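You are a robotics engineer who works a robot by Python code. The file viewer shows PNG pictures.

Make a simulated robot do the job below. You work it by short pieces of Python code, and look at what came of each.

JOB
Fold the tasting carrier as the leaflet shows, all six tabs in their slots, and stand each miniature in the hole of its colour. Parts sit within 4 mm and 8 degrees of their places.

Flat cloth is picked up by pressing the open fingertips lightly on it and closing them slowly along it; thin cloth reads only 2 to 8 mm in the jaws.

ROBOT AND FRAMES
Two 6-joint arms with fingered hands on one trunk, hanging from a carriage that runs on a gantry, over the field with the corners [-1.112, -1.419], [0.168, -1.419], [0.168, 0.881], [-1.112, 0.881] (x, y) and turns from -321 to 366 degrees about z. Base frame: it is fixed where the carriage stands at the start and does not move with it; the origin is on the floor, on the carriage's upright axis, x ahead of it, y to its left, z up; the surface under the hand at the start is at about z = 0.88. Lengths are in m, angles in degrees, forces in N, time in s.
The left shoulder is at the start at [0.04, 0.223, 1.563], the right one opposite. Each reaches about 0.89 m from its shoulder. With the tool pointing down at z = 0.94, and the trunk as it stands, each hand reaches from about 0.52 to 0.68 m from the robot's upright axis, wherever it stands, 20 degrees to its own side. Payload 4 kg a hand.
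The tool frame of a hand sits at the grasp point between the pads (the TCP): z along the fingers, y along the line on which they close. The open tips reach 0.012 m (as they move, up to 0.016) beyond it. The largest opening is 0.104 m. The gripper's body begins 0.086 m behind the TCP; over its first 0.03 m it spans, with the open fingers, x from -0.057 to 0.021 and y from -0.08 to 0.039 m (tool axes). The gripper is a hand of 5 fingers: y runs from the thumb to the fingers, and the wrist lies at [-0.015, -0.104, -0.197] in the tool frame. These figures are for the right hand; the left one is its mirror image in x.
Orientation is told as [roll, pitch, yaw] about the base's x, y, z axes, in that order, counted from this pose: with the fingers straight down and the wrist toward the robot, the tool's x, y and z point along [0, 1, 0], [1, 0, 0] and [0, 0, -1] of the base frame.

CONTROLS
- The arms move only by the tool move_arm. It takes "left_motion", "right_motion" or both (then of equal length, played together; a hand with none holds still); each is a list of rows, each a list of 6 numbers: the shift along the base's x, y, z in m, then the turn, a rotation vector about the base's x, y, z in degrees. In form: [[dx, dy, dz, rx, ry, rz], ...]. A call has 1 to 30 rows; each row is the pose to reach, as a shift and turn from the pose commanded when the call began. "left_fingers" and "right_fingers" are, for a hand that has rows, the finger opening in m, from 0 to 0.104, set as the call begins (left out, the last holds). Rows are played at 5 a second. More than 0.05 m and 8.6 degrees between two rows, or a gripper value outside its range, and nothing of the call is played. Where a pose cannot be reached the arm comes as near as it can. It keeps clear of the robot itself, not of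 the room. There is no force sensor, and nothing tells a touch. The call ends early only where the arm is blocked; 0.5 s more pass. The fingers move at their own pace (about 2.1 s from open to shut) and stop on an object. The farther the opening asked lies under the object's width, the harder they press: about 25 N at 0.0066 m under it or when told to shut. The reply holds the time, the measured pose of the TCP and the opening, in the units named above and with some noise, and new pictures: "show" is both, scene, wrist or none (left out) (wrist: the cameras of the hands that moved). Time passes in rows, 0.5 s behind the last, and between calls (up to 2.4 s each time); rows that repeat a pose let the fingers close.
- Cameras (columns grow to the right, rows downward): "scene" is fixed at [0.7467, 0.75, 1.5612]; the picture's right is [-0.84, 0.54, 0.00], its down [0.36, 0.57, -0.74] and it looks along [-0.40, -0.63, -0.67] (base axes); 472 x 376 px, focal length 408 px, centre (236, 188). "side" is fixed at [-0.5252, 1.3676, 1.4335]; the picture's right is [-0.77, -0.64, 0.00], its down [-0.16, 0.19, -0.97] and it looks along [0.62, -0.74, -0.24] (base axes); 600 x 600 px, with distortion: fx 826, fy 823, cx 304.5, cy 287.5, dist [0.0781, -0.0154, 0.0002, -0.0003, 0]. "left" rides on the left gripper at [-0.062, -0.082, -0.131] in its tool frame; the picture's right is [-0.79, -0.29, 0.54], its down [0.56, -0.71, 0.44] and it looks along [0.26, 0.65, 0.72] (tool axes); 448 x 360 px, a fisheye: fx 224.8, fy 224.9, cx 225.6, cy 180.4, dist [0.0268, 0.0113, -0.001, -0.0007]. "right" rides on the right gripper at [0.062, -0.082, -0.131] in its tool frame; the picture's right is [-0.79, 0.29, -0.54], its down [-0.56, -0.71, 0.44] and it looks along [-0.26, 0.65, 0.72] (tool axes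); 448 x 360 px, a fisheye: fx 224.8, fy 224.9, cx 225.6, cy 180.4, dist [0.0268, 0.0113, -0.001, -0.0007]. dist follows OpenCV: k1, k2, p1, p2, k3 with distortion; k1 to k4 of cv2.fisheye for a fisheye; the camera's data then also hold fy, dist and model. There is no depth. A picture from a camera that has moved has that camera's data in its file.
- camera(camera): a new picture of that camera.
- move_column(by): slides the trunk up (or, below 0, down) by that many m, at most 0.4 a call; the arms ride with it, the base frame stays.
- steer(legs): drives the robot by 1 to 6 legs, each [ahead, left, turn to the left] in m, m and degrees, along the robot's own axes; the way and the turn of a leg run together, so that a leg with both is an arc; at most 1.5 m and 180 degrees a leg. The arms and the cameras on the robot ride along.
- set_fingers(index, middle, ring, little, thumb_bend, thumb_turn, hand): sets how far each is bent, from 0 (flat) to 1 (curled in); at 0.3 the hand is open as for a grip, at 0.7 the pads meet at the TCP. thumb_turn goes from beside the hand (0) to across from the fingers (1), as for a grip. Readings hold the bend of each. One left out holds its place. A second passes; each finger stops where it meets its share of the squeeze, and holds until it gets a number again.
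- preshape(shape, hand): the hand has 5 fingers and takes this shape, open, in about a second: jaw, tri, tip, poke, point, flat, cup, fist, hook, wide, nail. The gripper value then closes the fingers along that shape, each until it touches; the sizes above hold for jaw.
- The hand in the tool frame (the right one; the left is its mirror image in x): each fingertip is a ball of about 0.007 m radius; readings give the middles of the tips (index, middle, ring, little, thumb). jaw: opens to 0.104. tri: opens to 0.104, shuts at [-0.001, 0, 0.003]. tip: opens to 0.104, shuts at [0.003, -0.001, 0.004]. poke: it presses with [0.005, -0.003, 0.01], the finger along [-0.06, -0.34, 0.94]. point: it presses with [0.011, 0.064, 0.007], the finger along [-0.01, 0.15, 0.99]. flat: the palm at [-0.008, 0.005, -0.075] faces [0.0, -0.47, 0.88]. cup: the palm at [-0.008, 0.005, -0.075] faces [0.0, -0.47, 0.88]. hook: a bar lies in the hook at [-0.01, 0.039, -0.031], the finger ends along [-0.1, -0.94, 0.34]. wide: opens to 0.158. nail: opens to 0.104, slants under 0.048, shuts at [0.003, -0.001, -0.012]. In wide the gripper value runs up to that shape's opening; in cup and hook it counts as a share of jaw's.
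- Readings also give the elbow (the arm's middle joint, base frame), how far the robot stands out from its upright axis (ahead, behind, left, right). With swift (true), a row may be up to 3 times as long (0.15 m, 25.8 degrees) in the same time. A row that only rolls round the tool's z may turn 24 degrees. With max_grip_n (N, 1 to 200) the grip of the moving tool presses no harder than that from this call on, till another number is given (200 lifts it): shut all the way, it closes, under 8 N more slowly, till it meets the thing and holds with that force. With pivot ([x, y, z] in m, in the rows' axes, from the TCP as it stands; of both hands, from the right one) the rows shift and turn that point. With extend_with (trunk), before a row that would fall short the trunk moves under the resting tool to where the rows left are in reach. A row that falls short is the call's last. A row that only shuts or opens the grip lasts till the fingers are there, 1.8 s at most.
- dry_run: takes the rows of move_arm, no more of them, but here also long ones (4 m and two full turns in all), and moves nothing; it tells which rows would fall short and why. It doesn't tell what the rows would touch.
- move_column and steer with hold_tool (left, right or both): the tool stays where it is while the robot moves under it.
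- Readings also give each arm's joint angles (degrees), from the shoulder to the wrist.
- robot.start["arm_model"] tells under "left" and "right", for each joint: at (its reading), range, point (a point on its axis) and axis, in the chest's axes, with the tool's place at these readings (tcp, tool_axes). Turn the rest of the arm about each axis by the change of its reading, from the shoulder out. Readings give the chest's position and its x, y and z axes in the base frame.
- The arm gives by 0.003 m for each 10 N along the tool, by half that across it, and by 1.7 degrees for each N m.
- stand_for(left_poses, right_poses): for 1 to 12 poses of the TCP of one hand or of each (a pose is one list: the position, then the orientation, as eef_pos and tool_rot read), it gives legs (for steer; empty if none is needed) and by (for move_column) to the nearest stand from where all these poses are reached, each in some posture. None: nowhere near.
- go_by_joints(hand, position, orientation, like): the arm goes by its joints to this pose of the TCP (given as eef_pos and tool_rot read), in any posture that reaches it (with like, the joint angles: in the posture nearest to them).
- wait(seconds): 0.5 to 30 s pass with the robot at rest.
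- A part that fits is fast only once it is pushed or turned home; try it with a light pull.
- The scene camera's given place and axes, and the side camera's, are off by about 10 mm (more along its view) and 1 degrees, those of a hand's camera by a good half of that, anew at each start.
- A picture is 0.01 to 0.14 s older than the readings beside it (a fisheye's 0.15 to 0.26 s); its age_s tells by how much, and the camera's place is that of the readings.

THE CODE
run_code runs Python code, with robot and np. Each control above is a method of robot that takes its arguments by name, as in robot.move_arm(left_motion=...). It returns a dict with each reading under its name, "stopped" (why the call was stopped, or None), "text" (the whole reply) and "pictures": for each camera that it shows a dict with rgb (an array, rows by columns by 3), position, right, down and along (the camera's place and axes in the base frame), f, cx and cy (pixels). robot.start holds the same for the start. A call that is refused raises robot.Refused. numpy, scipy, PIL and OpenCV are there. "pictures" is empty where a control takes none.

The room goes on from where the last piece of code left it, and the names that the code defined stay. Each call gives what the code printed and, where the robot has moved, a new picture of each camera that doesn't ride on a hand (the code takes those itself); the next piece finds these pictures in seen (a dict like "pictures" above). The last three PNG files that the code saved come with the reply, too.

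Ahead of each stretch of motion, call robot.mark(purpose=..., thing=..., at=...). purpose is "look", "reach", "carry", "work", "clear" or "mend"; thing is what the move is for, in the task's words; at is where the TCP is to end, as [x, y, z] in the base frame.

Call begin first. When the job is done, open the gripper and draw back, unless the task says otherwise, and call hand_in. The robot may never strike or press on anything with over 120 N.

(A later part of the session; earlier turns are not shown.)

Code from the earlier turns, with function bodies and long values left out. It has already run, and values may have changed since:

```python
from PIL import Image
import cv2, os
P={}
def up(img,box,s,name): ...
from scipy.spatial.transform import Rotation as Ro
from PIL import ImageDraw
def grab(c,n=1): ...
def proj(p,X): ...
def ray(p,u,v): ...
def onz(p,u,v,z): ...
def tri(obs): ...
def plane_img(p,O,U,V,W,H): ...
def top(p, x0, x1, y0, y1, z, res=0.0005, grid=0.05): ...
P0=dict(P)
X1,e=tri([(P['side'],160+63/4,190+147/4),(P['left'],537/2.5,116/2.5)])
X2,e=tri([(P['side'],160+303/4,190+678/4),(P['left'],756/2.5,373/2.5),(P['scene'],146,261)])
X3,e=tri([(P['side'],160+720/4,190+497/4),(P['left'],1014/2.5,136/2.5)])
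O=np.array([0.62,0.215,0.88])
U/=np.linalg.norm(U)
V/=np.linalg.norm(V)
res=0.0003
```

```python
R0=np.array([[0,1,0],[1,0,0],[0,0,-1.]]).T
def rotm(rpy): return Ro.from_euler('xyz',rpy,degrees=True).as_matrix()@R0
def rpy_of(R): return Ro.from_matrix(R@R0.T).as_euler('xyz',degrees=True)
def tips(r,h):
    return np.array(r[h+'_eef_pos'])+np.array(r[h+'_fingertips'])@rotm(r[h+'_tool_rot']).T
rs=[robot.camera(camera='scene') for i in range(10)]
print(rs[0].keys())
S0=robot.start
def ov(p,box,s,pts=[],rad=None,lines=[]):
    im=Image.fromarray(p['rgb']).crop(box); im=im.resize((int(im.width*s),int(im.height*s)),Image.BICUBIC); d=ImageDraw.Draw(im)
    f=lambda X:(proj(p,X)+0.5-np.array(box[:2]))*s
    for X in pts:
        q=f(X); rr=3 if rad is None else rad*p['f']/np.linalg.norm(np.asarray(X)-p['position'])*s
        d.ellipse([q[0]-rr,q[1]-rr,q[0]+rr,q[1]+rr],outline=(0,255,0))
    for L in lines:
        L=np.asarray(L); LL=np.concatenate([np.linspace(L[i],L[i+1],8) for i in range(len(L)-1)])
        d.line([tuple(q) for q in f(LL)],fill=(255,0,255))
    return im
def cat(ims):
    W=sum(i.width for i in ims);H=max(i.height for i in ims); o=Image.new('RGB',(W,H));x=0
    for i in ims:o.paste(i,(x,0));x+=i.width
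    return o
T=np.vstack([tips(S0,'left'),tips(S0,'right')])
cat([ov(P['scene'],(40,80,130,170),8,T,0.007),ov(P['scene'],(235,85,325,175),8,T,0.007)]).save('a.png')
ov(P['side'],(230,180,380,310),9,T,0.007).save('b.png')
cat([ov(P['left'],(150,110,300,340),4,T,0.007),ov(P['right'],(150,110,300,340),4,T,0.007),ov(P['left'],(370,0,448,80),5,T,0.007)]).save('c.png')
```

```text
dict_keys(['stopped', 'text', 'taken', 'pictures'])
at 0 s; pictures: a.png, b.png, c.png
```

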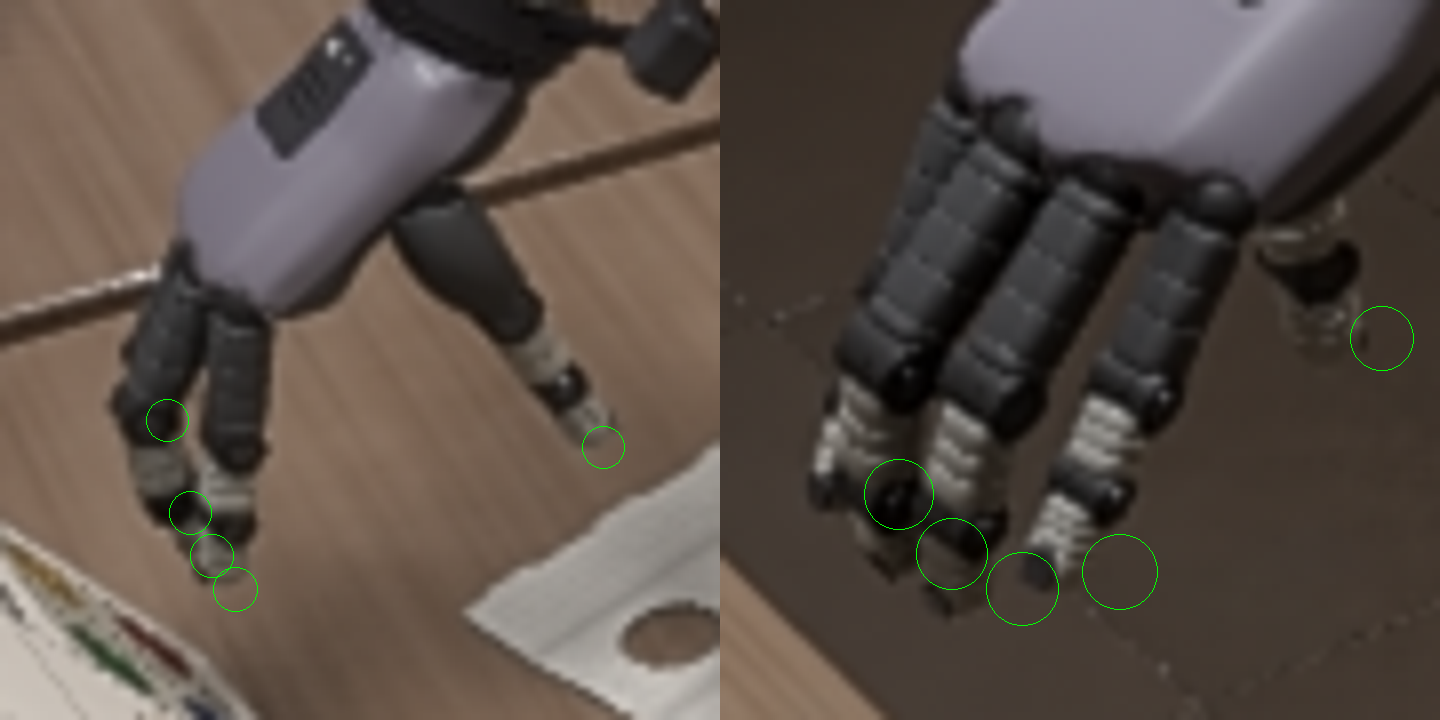

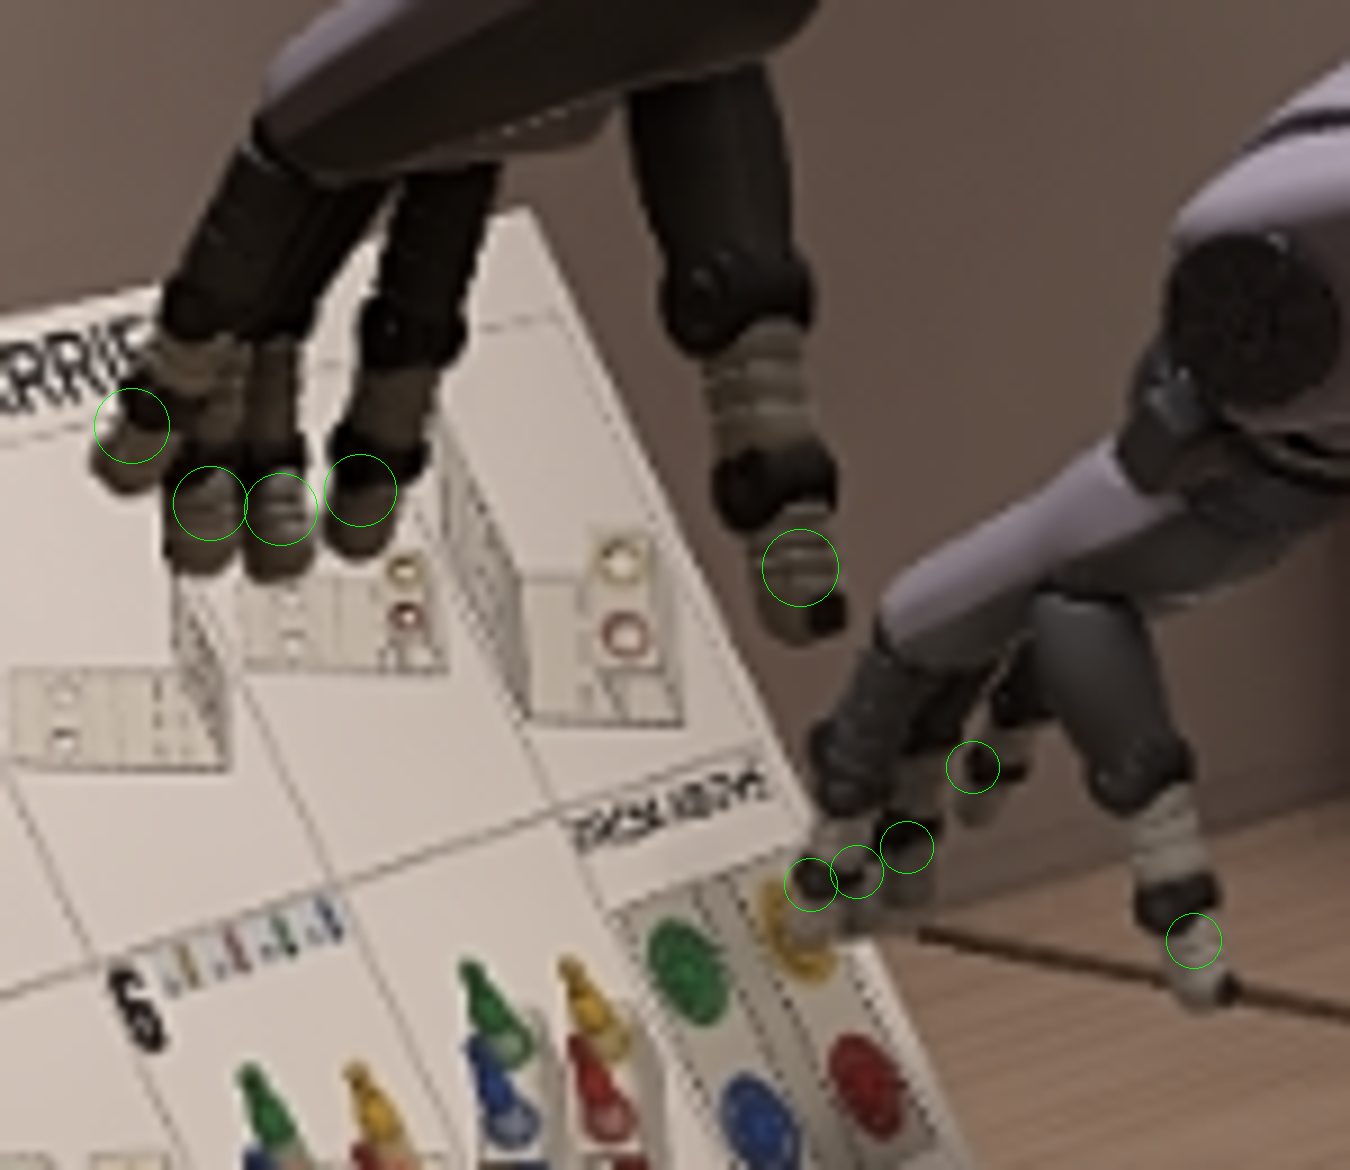

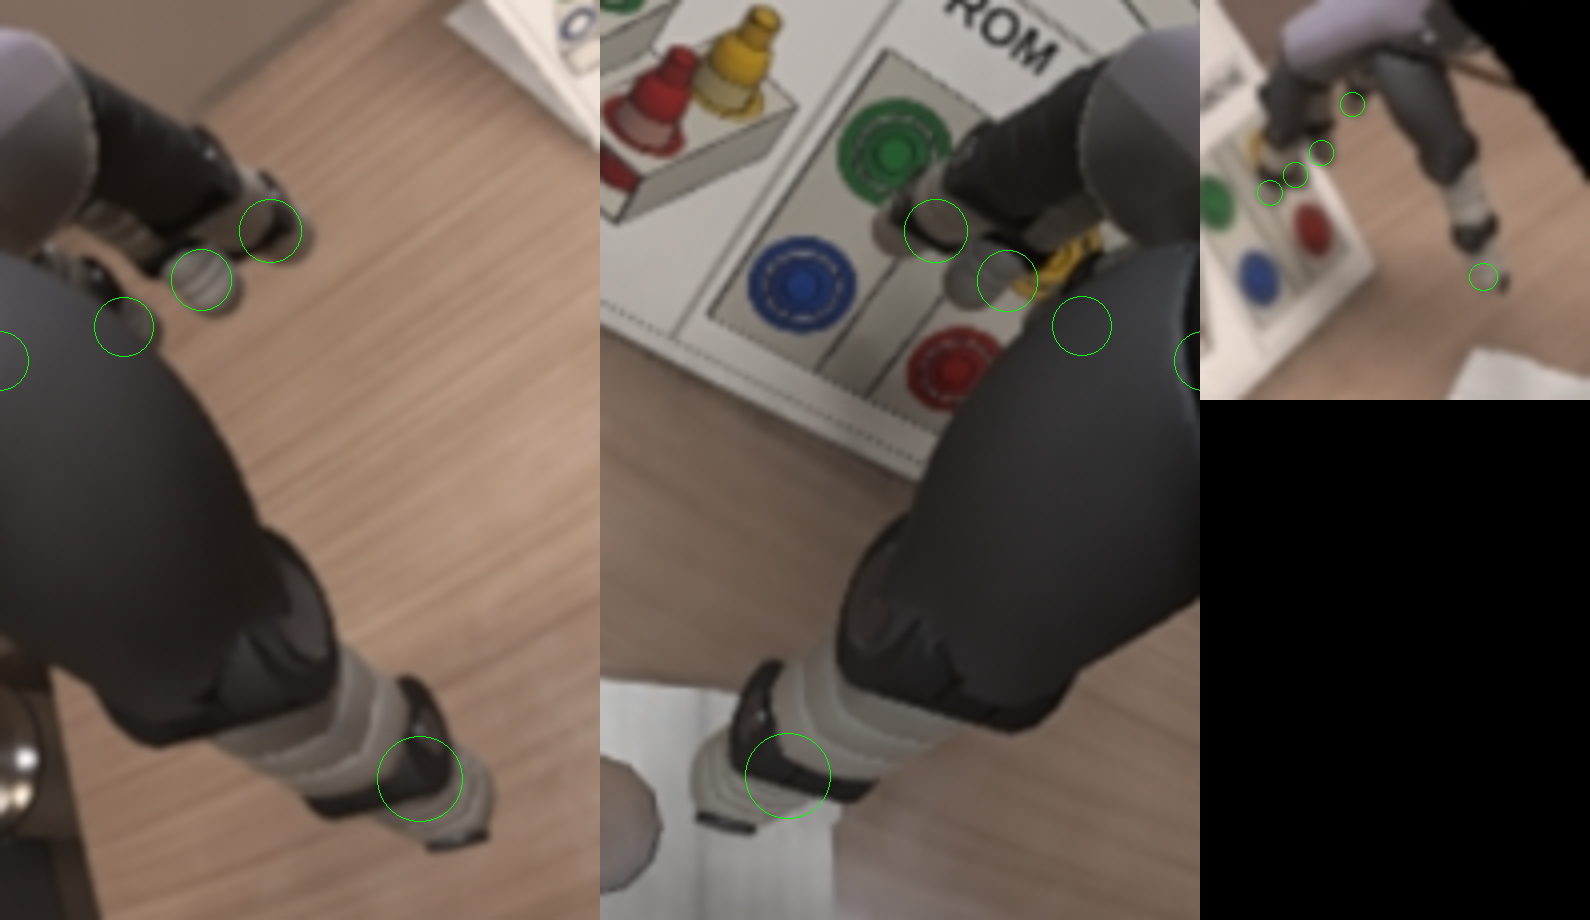

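```python
from scipy.optimize import least_squares
CAL={c:np.zeros(6) for c in ['scene','side','left','right']}
def cor(p,c,d=None):
    d=CAL[c] if d is None else d
    q=dict(p); M=np.array([p['right'],p['down'],p['along']]).T
    u,s_,vt=np.linalg.svd(M); M=u@vt
    q['position']=np.asarray(p['position'])+M@d[:3]
    M2=M@Ro.from_rotvec(d[3:]).as_matrix()
    q['right'],q['down'],q['along']=M2.T
    return q
def px(o,s,X,Y): return np.array([o[0]+X/s-0.5,o[1]+Y/s-0.5])
names=['cx','cy','z','yaw','W','s0','c1','c2','c3','e','th','ts','aR','aL']
g0=dict(cx=0.447,cy=-0.02,z=0.882,yaw=np.radians(21.4),W=0.072,s0=0.0165,c1=0.075,c2=0.113,c3=0.17,e=0.208,th=0.038,ts=0.05,aR=0.1,aL=0.1)
def bw(g,s,t,h=0):
    a=g['yaw']; return np.array([g['cx']+t*np.cos(a)-s*np.sin(a),g['cy']+t*np.sin(a)+s*np.cos(a),g['z']+h])
def feat(g,n):
    k,sd,tt=n.split('_'); sg=1 if sd=='L' else -1; tg={'F':1,'M':0,'N':-1}[tt]
    if k=='h': return bw(g,sg*(g['c2']+g['c3'])/2,tg*g['th'])
    if k=='s': return bw(g,sg*g['s0'],tg*g['ts'])
    if k=='e':
        a=g['a'+sd]; L=g['e']-g['c3']; return bw(g,sg*(g['c3']+L*np.cos(a)),tg*g['W'],L*np.sin(a))
    return bw(g,sg*g[k],tg*g['W'])
OB=[]
def add(c,p,o,s,d,w=1):
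    for n,(X,Y) in d.items(): OB.append((c,p,n,px(o,s,X,Y),w))
add('side',P0['side'],(295,310),10,dict(h_R_F=(748,202),h_R_N=(1075,233),h_L_F=(408,600),h_L_N=(786,640),s_R_F=(552,358),s_R_M=(785,380),s_R_N=(1014,405),s_L_F=(516,406),s_L_M=(748,427),s_L_N=(975,450),e_R_F=(667,113),e_R_N=(1278,163),e_L_F=(141,698),e_L_N=(886,777),c1_R_F=(520,275),c1_R_N=(1180,333),c1_L_F=(335,475),c1_L_N=(1030,549),c2_L_F=(280,535),c2_L_N=(995,610),c3_L_F=(190,630),c3_L_N=(940,712),c2_R_F=(565,222),c3_R_F=(622,158)))
add('scene',P0['scene'],(85,115),8,dict(h_R_F=(313,354),h_R_N=(474,246),h_L_F=(974,702),h_L_N=(1122,565),s_R_F=(560,519),s_R_M=(666,438),s_R_N=(768,359),s_L_F=(633,560),s_L_M=(740,476),s_L_N=(842,395),e_R_F=(104,332),e_R_N=(410,135),e_L_N=(1358,592),c3_R_F=(178,375),c3_R_N=(483,175),c2_R_F=(300,440),c2_R_N=(600,230),c1_R_F=(385,485),c1_R_N=(685,270),c1_L_F=(722,674),c1_L_N=(1015,428),c2_L_N=(1120,474),c3_L_N=(1268,545)))
add('left',P0['left'],(330,50),6,dict(h_R_F=(611,238),h_L_F=(338,831),h_L_N=(548,947),s_R_F=(490,454),s_R_M=(619,505),s_L_F=(460,520),s_L_M=(590,575),e_R_F=(568,118),e_L_F=(143,950),e_L_N=(540,1200),c1_L_F=(335,618),c2_L_F=(282,712),c3_L_F=(200,852),c3_L_N=(606,1092),c1_R_F=(478,324),c2_R_F=(509,258),c3_R_F=(545,170)))
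add('right',P0['right'],(0,0),2.5,dict(h_R_F=(369,789),s_R_F=(43,706)))
TL=tips(S0,'left');TR=tips(S0,'right')
FT=[]
def addf(c,p,o,s,L):
    for X,(a,b) in L: FT.append((c,p,np.array(X),px(o,s,a,b)))
addf('side',P0['side'],(230,180),9,[(TL[0],(356,525)),(TL[1],(274,546)),(TL[2],(200,541)),(TL[3],(126,460)),(TL[4],(797,607)),(TR[0],(812,918)),(TR[2],(908,885)),(TR[3],(975,802)),(TR[4],(1197,980))])
addf('scene',P0['scene'],(40,80),8,[(TR[4],(595,432)),(TR[0],(215,562))])
addf('scene',P0['scene'],(235,85),8,[(TL[4],(605,325)),(TL[3],(327,562)),(TL[2],(230,582)),(TL[1],(162,545))])
addf('left',P0['left'],(150,110),4,[(TL[0],(283,233)),(TL[1],(211,288)),(TL[4],(450,800))])
addf('right',P0['right'],(150,110),4,[(TR[0],(303,226)),(TR[1],(374,279)),(TR[4],(135,782))])
addf('left',P0['left'],(370,0),5,[(TR[4],(289,280))])
cams=['scene','side','left','right']
def unpack(x): return {c:x[6*i:6*i+6] for i,c in enumerate(cams)},dict(zip(names,x[24:]))
def resid(x):
    C,g=unpack(x); r=[]
    for c,p,n,uv,w in OB: r+=list((proj(cor(p,c,C[c]),feat(g,n))-uv)*w/(0.4 if n[0] in 'hs' else 0.7))
    for c,p,X,uv in FT: r+=list((proj(cor(p,c,C[c]),X)-uv)/(0.8 if c in('scene','side') else 1.5))
    for c in cams:
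        k=1 if c in('scene','side') else 0.55
        r+=list(C[c][:3]/(0.01*k))+list(C[c][3:]/(0.0175*k))
    return np.array(r)
sol=least_squares(resid,np.r_[np.zeros(24),[g0[n] for n in names]],x_scale=0.01)
CAL,G=unpack(sol.x); cov=np.linalg.inv(sol.jac.T@sol.jac); sd=np.sqrt(np.diag(cov))
for c in cams: print(c,np.round(CAL[c][:3]*1000,1),np.round(np.degrees(CAL[c][3:]),2))
for i,n in enumerate(names): print(n,round(G[n],4),round(sd[24+i],4))
print(np.sqrt(np.mean(sol.fun**2)))
for c,p,X,uv in FT: print(c,np.round(proj(cor(p,c),X)-uv,1),end=';')
```

```text
scene [ 16.2  -3.9 -12.2] [-0.64 -0.33 -0.35]
side [ 3.3 -1.4 13.8] [ 0.26 -0.11 -0.06]
left [-3.9 -0.4  5. ] [0.16 0.29 0.31]
right [ 7.1 -0.1  2.3] [-0.21  0.14 -0.6 ]
cx 0.4479 0.0007
cy -0.0131 0.001
z 0.8826 0.0011
yaw 0.3897 0.0023
W 0.0731 0.0004
s0 0.0163 0.0003
c1 0.0737 0.0008
c2 0.1139 0.0007
c3 0.1719 0.0007
e 0.2088 0.001
th 0.038 0.0003
ts 0.0501 0.0003
aR 0.0185 0.0285
aL -0.029 0.0298
0.5180722975213342
side [-0.2  0.2];side [ 0. -0.];side [ 0.3 -0.2];side [-0.3  0.1];side [ 0.1 -0.2];side [0.1 0.6];side [0.2 0.1];side [0.2 0.4];side [0.2 0.1];scene [-1.2 -1.2];scene [ 0.7 -0. ];scene [-0.7  0.7];scene [-0.   0.1];scene [ 0.6 -0.5];scene [ 0.7 -0.3];left [-0.   0.3];left [ 0.2 -0.8];left [-0.3 -0.4];right [-0.2  0.3];right [ 0.4 -0. ];right [-0.5 -1.4];left [-0.1 -1.4];
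at 0 s; pictures: none, as the robot has not moved
```

```python
def btop(p,c,s0,s1,t0,t1,h=0,res=0.0003,g=None,model=True):
    g=g or G
    O=bw(g,s1,t1,h); U=bw(g,s1-res,t1,h)-O; V=bw(g,s1,t1-res,h)-O
    im=Image.fromarray(plane_img(cor(p,c),O,U,V,int((s1-s0)/res),int((t1-t0)/res))); d=ImageDraw.Draw(im)
    f=lambda s,t:((s1-s)/res,(t1-t)/res)
    for s in np.arange(np.ceil(s0*100),s1*100):
        x,_=f(s/100,0); d.line([(x,0),(x,8)],fill=(0,255,255)); 
        if s%2==0:d.text((x-8,9),'%d'%(s*10),fill=(0,255,255))
    for t in np.arange(np.ceil(t0*100),t1*100):
        _,y=f(0,t/100); d.line([(0,y),(8,y)],fill=(0,255,255)); 
        if t%2==0:d.text((10,y-5),'%d'%(t*10),fill=(0,255,255))
    if model:
        for sg in(-1,1):
            for k in['c1','c2','c3','e']:
                for tg in(-1,1):
                    x,y=f(sg*g[k],tg*g['W']); d.line([(x-5,y),(x+5,y)],fill=(255,0,0)); d.line([(x,y-5),(x,y+5)],fill=(255,0,0))
            for tg in(-1,0,1):
                for e in (-1,1):
                    x,y=f(sg*g['s0'],tg*g['ts']+e*0.016); d.line([(x,y-3),(x,y+3)],fill=(255,0,0))
    return im
def vcat(ims):
    W=max(i.width for i in ims);H=sum(i.height for i in ims); o=Image.new('RGB',(W,H));y=0
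    for i in ims:o.paste(i,(0,y));y+=i.height
    return o
vcat([btop(P[c],c,-0.24,0.24,-0.09,0.09) for c in['scene','side']]).save('a.png')
vcat([btop(P[c],c,-0.24,0.24,-0.09,0.09) for c in['left','right']]).save('b.png')
top(cor(P['scene'],'scene'),0.2,0.9,-0.5,0.75,0.8805,res=0.0008).save('c.png')
```

```text
at 0 s; pictures: a.png, b.png, c.png
```

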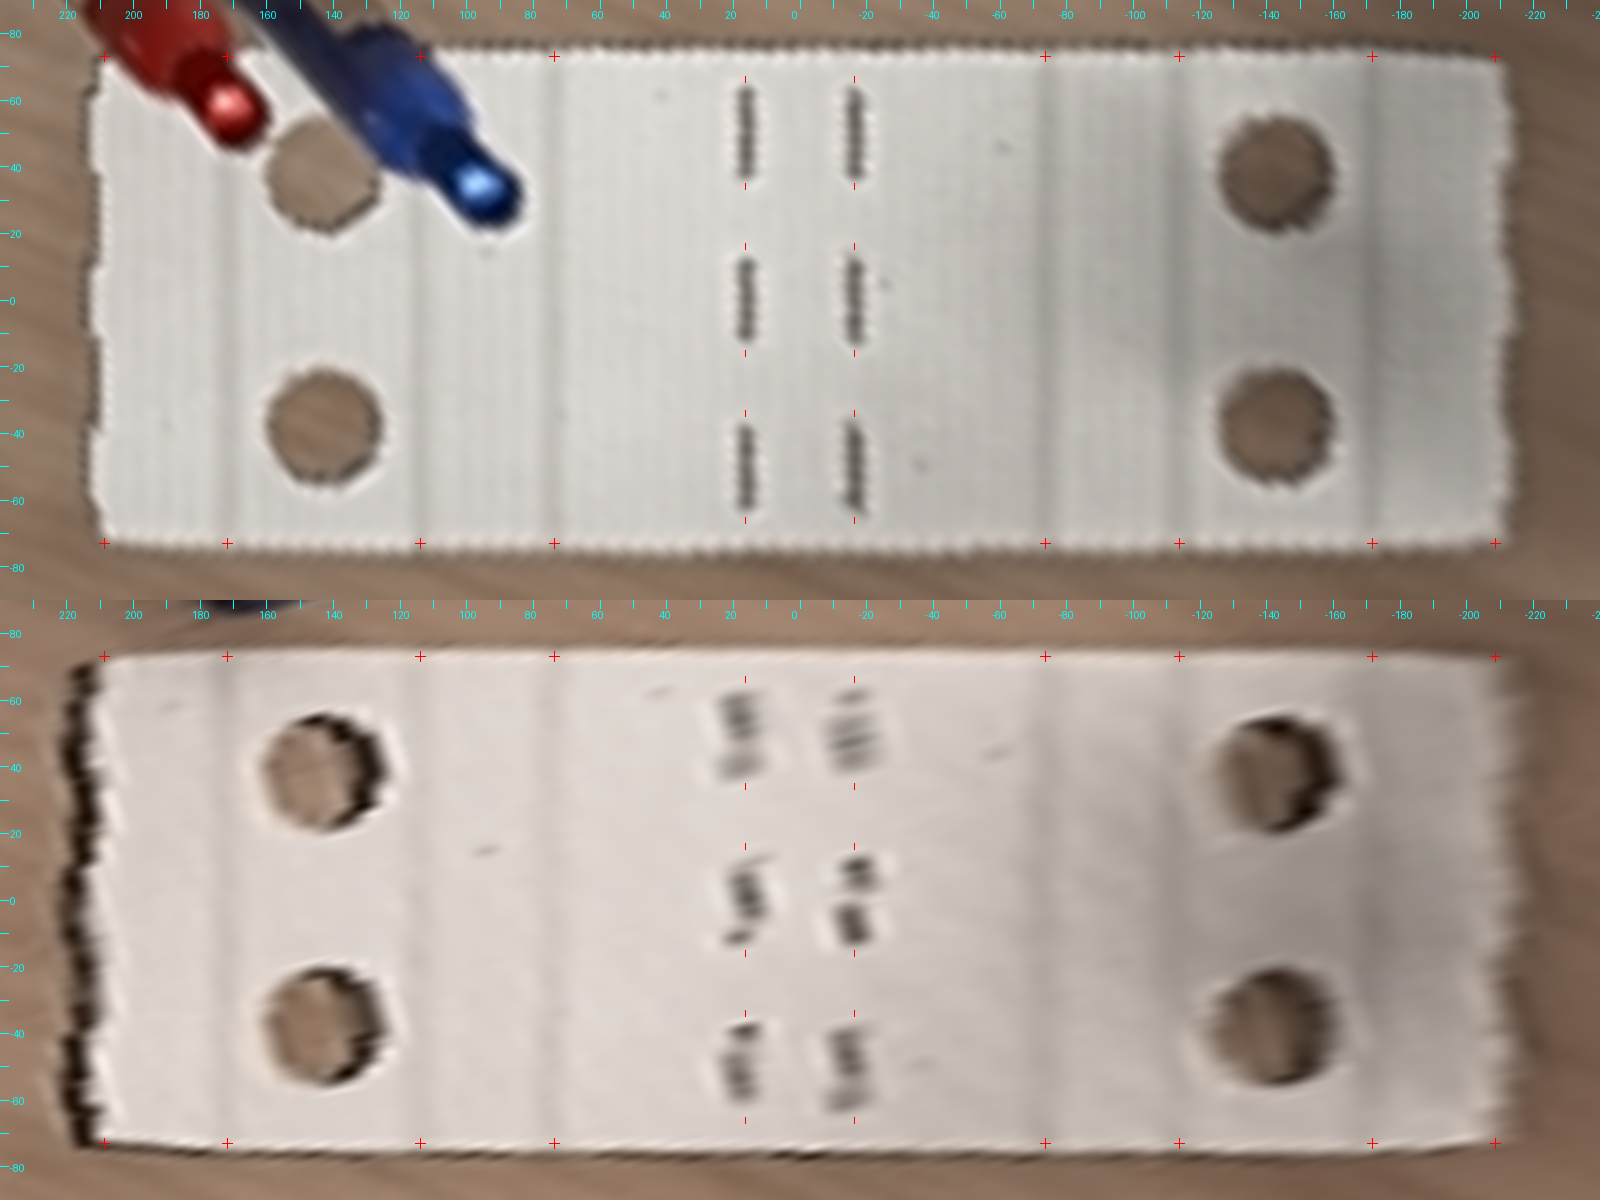

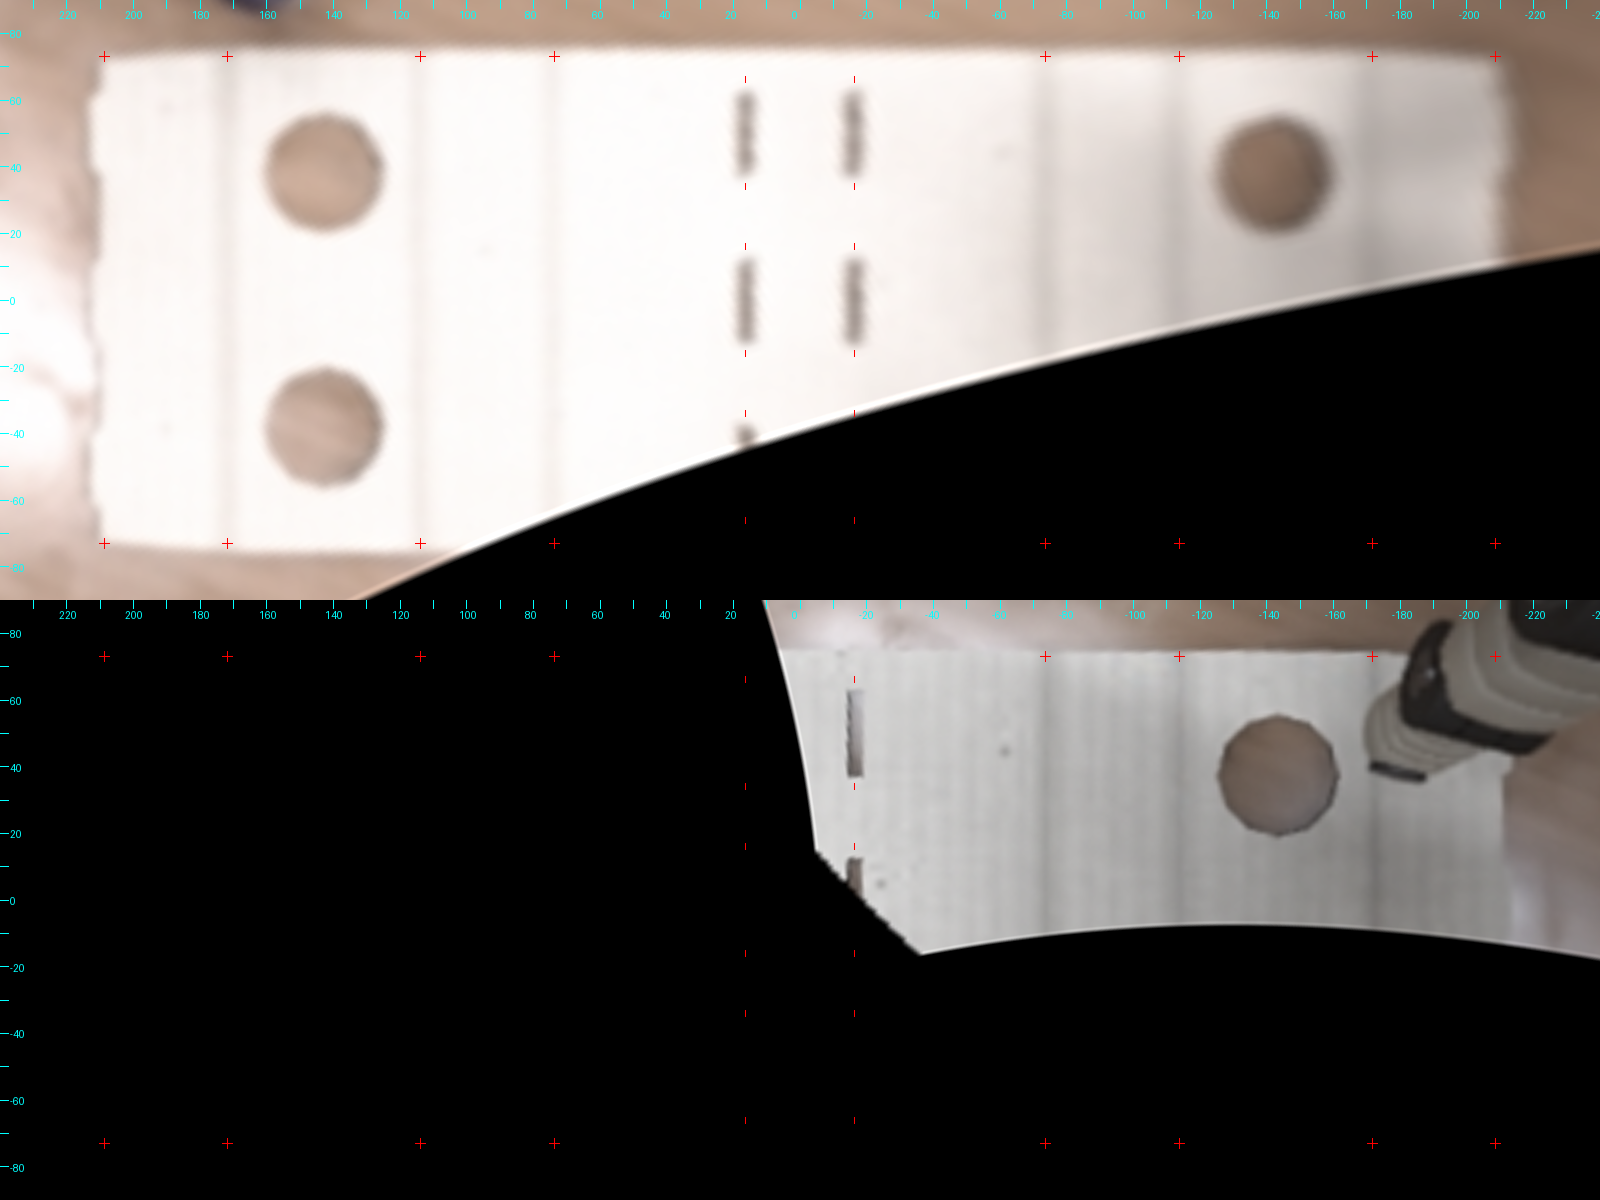

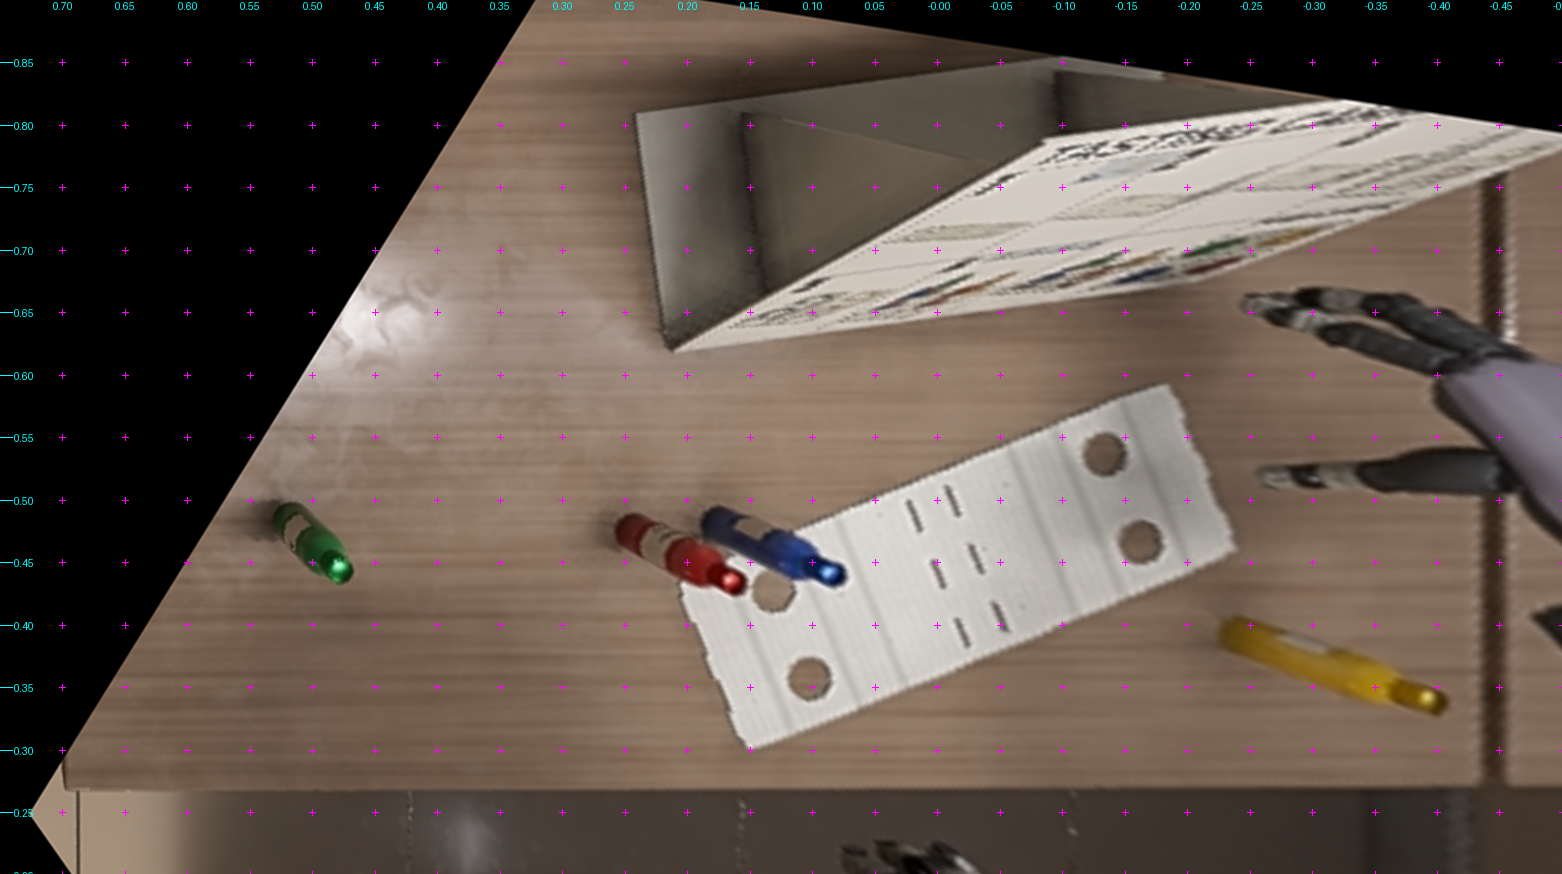

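```python
G['W']=0.075; G['e']=0.210; G['c1']=0.074; G['c2']=0.114; G['c3']=0.172
AM=robot.start['arm_model']
def fk(h,q,full=False):
    m=AM[h]; R=np.eye(3); t=np.zeros(3); pts=[]
    for i in range(7):
        ax=np.array(m['axis'][i]); p=np.array(m['point'][i]); pts.append(R@p+t)
        if i==2: continue
        Ri=Ro.from_rotvec(ax/np.linalg.norm(ax)*np.radians(q[i]-m['at'][i])).as_matrix()
        t=t+R@(p-Ri@p); R=R@Ri
    o=(R@np.array(m['tcp'])+t, R@np.array(m['tool_axes']).T)
    return o+(np.array(pts),) if full else o
IDX=[0,1,3,4,5,6]
def ik(h,p,R,stand,q0):
    x,y,hd,z=stand; Rc=Ro.from_euler('z',hd,degrees=True).as_matrix()
    pc=Rc.T@(np.array(p)-[x,y,z]); Rt=Rc.T@R
    rg=np.array(AM[h]['range'])[IDX]
    def f(v):
        q=np.zeros(7);q[IDX]=v; a,b=fk(h,q); return np.r_[(a-pc)*1000,Ro.from_matrix(b@Rt.T).as_rotvec()*200]
    s=least_squares(f,np.clip(np.array(q0)[IDX],rg[:,0]+.1,rg[:,1]-.1),bounds=(rg[:,0],rg[:,1]),max_nfev=60)
    q=np.zeros(7);q[IDX]=s.x
    return q,np.linalg.norm(s.fun),np.min(np.minimum(s.x-rg[:,0],rg[:,1]-s.x))
def axes(g=None):
    g=g or G; a=g['yaw']; return np.array([-np.sin(a),np.cos(a),0]),np.array([np.cos(a),np.sin(a),0])
def handR(h,tilt=0,yawoff=0,pitch=0,g=None):
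    # thumb outside, fingers toward the middle; tilt>0 leans the hand's body toward the middle; pitch>0 leans it toward the robot
    g=g or G; es,et=axes(g); sg=1 if h=='right' else -1
    R=rotm([0,0,np.degrees(g['yaw'])+sg*(90+yawoff)])
    R=Ro.from_rotvec(-es*np.radians(pitch)).as_matrix()@R
    return Ro.from_rotvec(-sg*et*np.radians(tilt)).as_matrix()@R
print(handR('right',30)[:,2],handR('right',0,0,30)[:,2])
tests=[('right',-0.19,0.008,0),('right',-0.19,0.008,-40),('right',-0.17,0.03,35),('right',-0.12,0.09,55),('right',-0.06,0.09,0),('right',-0.045,0.02,0),
('left',0.19,0.008,0),('left',0.19,0.008,-40),('left',0.17,0.03,35),('left',0.12,0.09,55),('left',0.06,0.09,0),('left',0.045,0.01,0),('left',0.045,0.01,-20)]
for stand in [(0,0,0,1.5626),(0.0,-0.195,22.3,1.5626),(0.05,-0.175,22.3,1.5626),(0.0,-0.195,22.3,1.45),(0.05,-0.175,22.3,1.45)]:
    print(stand)
    for h,s,z,tl in tests:
        sg=1 if h=='right' else -1
        q,e,mg=ik(h,bw(G,s,0,z),handR(h,tl),stand,[10,10,0,70,60,-60,-20] )
        print('  ',h,s,z,tl,np.round(q),round(e,1),round(mg))
```

```text
[ 0.1899495  -0.46251399 -0.8660254 ] [ 0.46251399  0.1899495  -0.8660254 ]
(0, 0, 0, 1.5626)
   right -0.19 0.008 0 [  42.   -0.    0.   17.   34.  -70. -126.] 37.7 15
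   right -0.19 0.008 -40 [  39.    8.    0.   21.   63.  -86. -133.] 112.4 19
   right -0.17 0.03 35 [  33.  -13.    0.   31.  -10.  -65. -100.] 0.0 10
   right -0.12 0.09 55 [ 25. -23.   0.  40. -39. -70. -87.] 20.4 0
   right -0.06 0.09 0 [  28.  -12.    0.   53.   25.  -92. -107.] 0.0 11
   right -0.045 0.02 0 [  41.  -11.    0.   16.   29.  -69. -118.] 5.5 12
   left 0.19 0.008 0 [ -1.  -1.   0.  80.  36. -67. -79.] 0.0 22
   left 0.19 0.008 -40 [  12.   13.    0.   37.  102.  -75. -128.] 0.0 35
   left 0.17 0.03 35 [  8. -19.   0.  66. -18. -74. -60.] 0.0 4
   left 0.12 0.09 55 [ 27. -23.   0.  37. -30. -84. -44.] 34.4 0
   left 0.06 0.09 0 [  4. -19.   0.  85.  16. -75. -71.] 0.0 4
   left 0.045 0.01 0 [ 10. -16.   0.  63.  21. -59. -76.] 0.0 7
   left 0.045 0.01 -20 [  9.  -7.   0.  61.  55. -58. -94.] 0.0 16
(0.0, -0.195, 22.3, 1.5626)
   right -0.19 0.008 0 [  37.    2.    0.   22.   43.  -67. -112.] 0.0 20
   right -0.19 0.008 -40 [  33.   12.    0.   22.   80.  -80. -129.] 66.1 20
   right -0.17 0.03 35 [ 27. -14.   0.  40. -11. -68. -80.] 0.0 9
   right -0.12 0.09 55 [ 33. -23.   0.  27. -38. -73. -61.] 9.9 0
   right -0.06 0.09 0 [ 22. -12.   0.  63.  26. -83. -88.] 0.0 11
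   right -0.045 0.02 0 [ 32. -11.   0.  33.  30. -65. -97.] 0.0 12
   left 0.19 0.008 0 [  36.    2.    0.   24.   42.  -68. -111.] 0.0 22
   left 0.19 0.008 -40 [  33.   11.    0.   22.   80.  -80. -129.] 65.5 20
   left 0.17 0.03 35 [ 27. -14.   0.  40. -11. -68. -79.] 0.0 9
   left 0.12 0.09 55 [ 34. -23.   0.  25. -37. -72. -60.] 11.6 0
   left 0.06 0.09 0 [ 22. -12.   0.  63.  26. -83. -88.] 0.0 11
   left 0.045 0.01 0 [  37.  -11.    0.   20.   33.  -58. -101.] 0.0 12
   left 0.045 0.01 -20 [  36.   -4.    0.   20.   59.  -65. -118.] 19.7 18
(0.05, -0.175, 22.3, 1.5626)
   right -0.19 0.008 0 [  17.    3.    0.   56.   41.  -78. -101.] 0.0 26
   right -0.19 0.008 -40 [  29.   13.    0.   22.   82.  -85. -131.] 45.0 20
   right -0.17 0.03 35 [ 14. -15.   0.  59. -14. -74. -82.] 0.0 8
   right -0.12 0.09 55 [ 22. -23.   0.  44. -36. -79. -67.] 32.9 0
   right -0.06 0.09 0 [ 11. -14.   0.  78.  23. -88. -88.] 0.0 9
   right -0.045 0.02 0 [ 16. -13.   0.  57.  25. -73. -94.] 0.0 10
   left 0.19 0.008 0 [  17.    2.    0.   56.   40.  -77. -101.] 0.0 25
   left 0.19 0.008 -40 [  29.   13.    0.   22.   82.  -84. -131.] 44.5 20
   left 0.17 0.03 35 [ 14. -16.   0.  59. -14. -74. -82.] 0.0 7
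   left 0.12 0.09 55 [ 23. -23.   0.  43. -36. -79. -67.] 34.3 0
   left 0.06 0.09 0 [ 11. -14.   0.  77.  23. -87. -88.] 0.0 9
   left 0.045 0.01 0 [ 17. -13.   0.  53.  26. -71. -95.] 0.0 10
   left 0.045 0.01 -20 [  25.   -4.    0.   37.   57.  -72. -113.] 0.0 19
(0.0, -0.195, 22.3, 1.45)
   right -0.19 0.008 0 [ 20.   3.   0.  73.  40. -93. -89.] 0.0 22
   right -0.19 0.008 -40 [  39.   14.    0.   22.   83.  -95. -121.] 10.4 20
   right -0.17 0.03 35 [ 21. -17.   0.  71. -14. -92. -84.] 0.0 6
   right -0.12 0.09 55 [ 32. -23.   0.  53. -30. -97. -74.] 45.7 0
   right -0.06 0.09 0 [  20.  -16.    0.   86.   23. -102.  -79.] 0.0 7
   right -0.045 0.02 0 [ 20. -15.   0.  72.  23. -90. -84.] 0.0 8
   left 0.19 0.008 0 [ 20.   2.   0.  73.  39. -93. -89.] 0.0 22
   left 0.19 0.008 -40 [  39.   14.    0.   22.   83.  -95. -121.] 9.7 20
   left 0.17 0.03 35 [ 21. -18.   0.  70. -14. -92. -84.] 0.0 5
   left 0.12 0.09 55 [ 32. -23.   0.  52. -30. -97. -74.] 47.6 0
   left 0.06 0.09 0 [  20.  -16.    0.   86.   22. -102.  -79.] 0.0 7
   left 0.045 0.01 0 [ 21. -15.   0.  70.  23. -88. -85.] 0.0 8
   left 0.045 0.01 -20 [ 21.  -6.   0.  65.  52. -86. -91.] 0.0 17
(0.05, -0.175, 22.3, 1.45)
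   right -0.19 0.008 0 [ 10.   3.   0.  87.  41. -96. -86.] 0.0 19
   right -0.19 0.008 -40 [  21.   17.    0.   50.   90.  -96. -110.] 0.0 19
   right -0.17 0.03 35 [ 11. -20.   0.  83. -18. -95. -87.] 0.0 3
   right -0.12 0.09 55 [  23.  -23.    0.   68.  -29. -103.  -79.] 67.0 0
   right -0.06 0.09 0 [  11.  -19.    0.   98.   19. -106.  -81.] 0.0 4
   right -0.045 0.02 0 [ 11. -18.   0.  85.  19. -94. -85.] 0.0 5
   left 0.19 0.008 0 [ 10.   3.   0.  87.  40. -96. -86.] 0.0 19
   left 0.19 0.008 -40 [  21.   16.    0.   50.   90.  -96. -110.] 0.0 19
   left 0.17 0.03 35 [ 11. -20.   0.  83. -18. -95. -87.] 0.0 3
   left 0.12 0.09 55 [  23.  -23.    0.   67.  -29. -103.  -78.] 68.4 0
   left 0.06 0.09 0 [  11.  -19.    0.   98.   19. -106.  -81.] 0.0 4
   left 0.045 0.01 0 [ 11. -18.   0.  83.  20. -92. -86.] 0.0 5
   left 0.045 0.01 -20 [ 11.  -6.   0.  80.  51. -90. -89.] 0.0 17
at 0 s; pictures: none, as the robot has not moved
```

```python
for h in ['left','right']:
    A=[robot.camera(camera=h) for i in range(8)]
    print(np.array([a['pictures'][h]['position'] for a in A]).std(0),np.array([a['pictures'][h]['along'] for a in A]).std(0))
print(A[0]['text'],A[0]['taken'])
sc=cor(P['scene'],'scene'); sdv=cor(P['side'],'side')
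ims=[]
B0={'blue':(0.480,0.172),'red':(0.476,0.243),'green':(0.484,0.518),'yellow':(0.392,-0.24)}
for n,(x,y) in B0.items():
    for p in (sc,sdv):
        u,v=proj(p,[x,y,0.93]); box=(int(u)-20,int(v)-38,int(u)+20,int(v)+38); print(n,box)
        circ=lambda z,r:[[x+r*np.cos(a),y+r*np.sin(a),z] for a in np.linspace(0,2*np.pi,13)]
        ims.append(ov(p,box,9,lines=[circ(0.88,0.0145),circ(0.975,0.009)]))
vcat([cat(ims[:4]),cat(ims[4:])]).save('a.png')
```

```text
[5.55111512e-17 0.00000000e+00 0.00000000e+00] [0. 0. 0.]
[1.11022302e-16 0.00000000e+00 0.00000000e+00] [0.00000000e+00 5.55111512e-17 0.00000000e+00]
taken 
blue (172, 168, 212, 244)
blue (283, 308, 323, 384)
red (190, 187, 230, 263)
red (260, 317, 300, 393)
green (265, 292, 305, 368)
green (145, 357, 185, 433)
yellow (134, 72, 174, 148)
yellow (430, 273, 470, 349)
at 0 s; pictures: a.png
```

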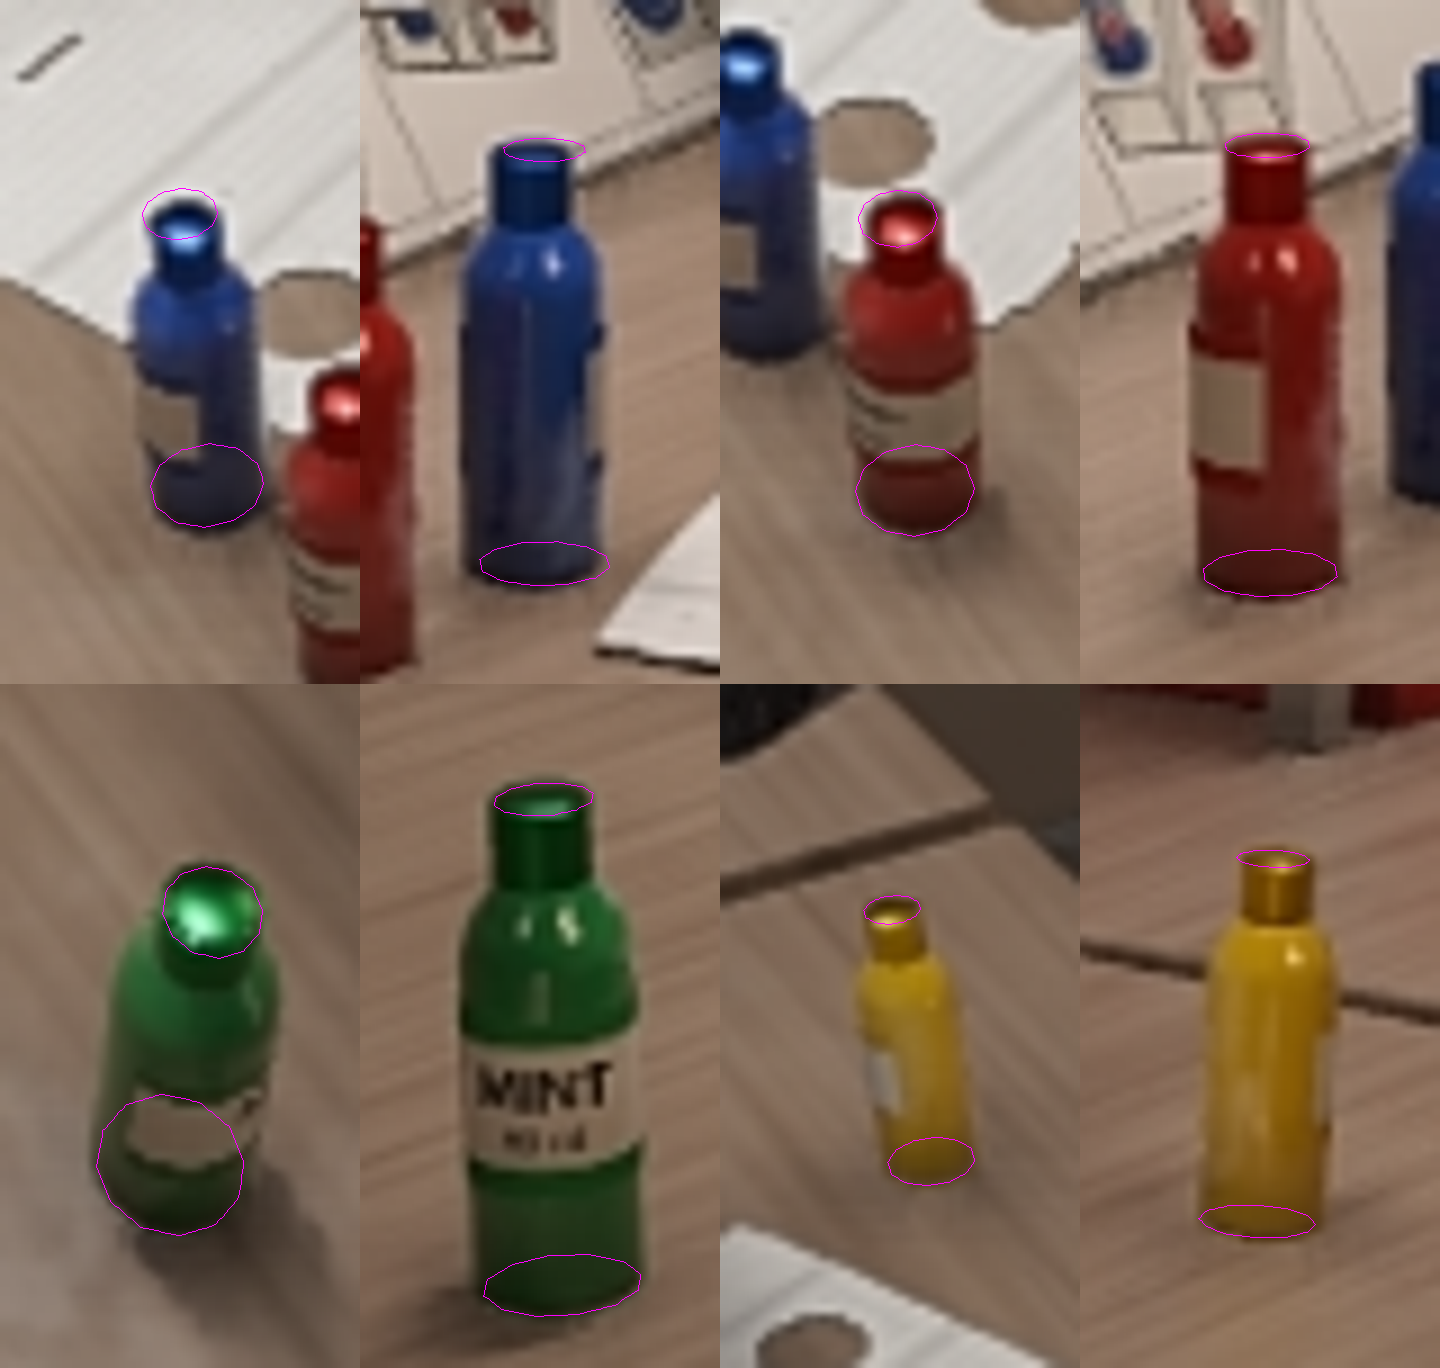

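```python
B0={'blue':(0.4805,0.175),'red':(0.476,0.2435),'green':(0.4845,0.5185),'yellow':(0.390,-0.239)}
th=np.radians(22.3); d=np.array([0.05,-0.176]); c,s_=np.cos(-th/2),np.sin(-th/2)
leg=np.array([[c,-s_],[s_,c]])@d/(np.sin(th/2)/(th/2))
robot.mark(purpose='reach',thing='tasting carrier blank',at=bw(G,-0.19,0,0.06).tolist())
r=robot.steer(legs=[[float(leg[0]),float(leg[1]),22.3]],hold_tool='right')
print(r['text']); LAST=r
```

```text
time: 0.9
left_eef_pos: [0.3711, 0.3282, 1.1752]
left_tool_rot: [0.0, 0.1, 0.9]
left_opening: 0.1037
left_shape: jaw
left_bend: [0.3, 0.3, 0.3, 0.3, 0.3, 0.98]
left_fingertips: [[-0.0105, 0.0582, 0.0035], [0.0102, 0.0598, 0.0045], [0.0313, 0.0583, 0.0001], [0.0554, 0.0551, -0.0184], [-0.0004, -0.0598, 0.0025]]
left_joint angles: [-17.7, 26.0, 0.0, 136.1, 15.0, -79.0, 18.8]
left_elbow: [-0.0292, 0.3655, 1.2583]
right_eef_pos: [0.6104, -0.1214, 0.9805]
right_tool_rot: [0.0, -0.1, 0.0]
right_opening: 0.1039
right_shape: jaw
right_bend: [0.3, 0.3, 0.3, 0.3, 0.3, 0.98]
right_fingertips: [[0.011, 0.0579, 0.0027], [-0.0101, 0.0592, 0.0032], [-0.0312, 0.0592, 0.0003], [-0.0542, 0.055, -0.0183], [0.0006, -0.0588, 0.0012]]
right_joint angles: [24.1, -15.0, 0.0, 50.7, -24.0, -39.8, 16.1]
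right_elbow: [0.2058, -0.1373, 1.2725]
trunk travel left (down, up): [-0.736, 0.064]
robot x, y, heading: [0.0007, -0.0082, 1.1]
stands out: [0.684, 0.097, 0.445, 0.291]
chest position: [-0.0001, -0.0078, 1.5624]
chest axes: [[0.9999, 0.0153, -0.0001], [-0.0153, 0.9999, 0.0001], [0.0001, -0.0001, 1.0]]
cut short: leg 1
at 1 s; pictures: scene, side
```

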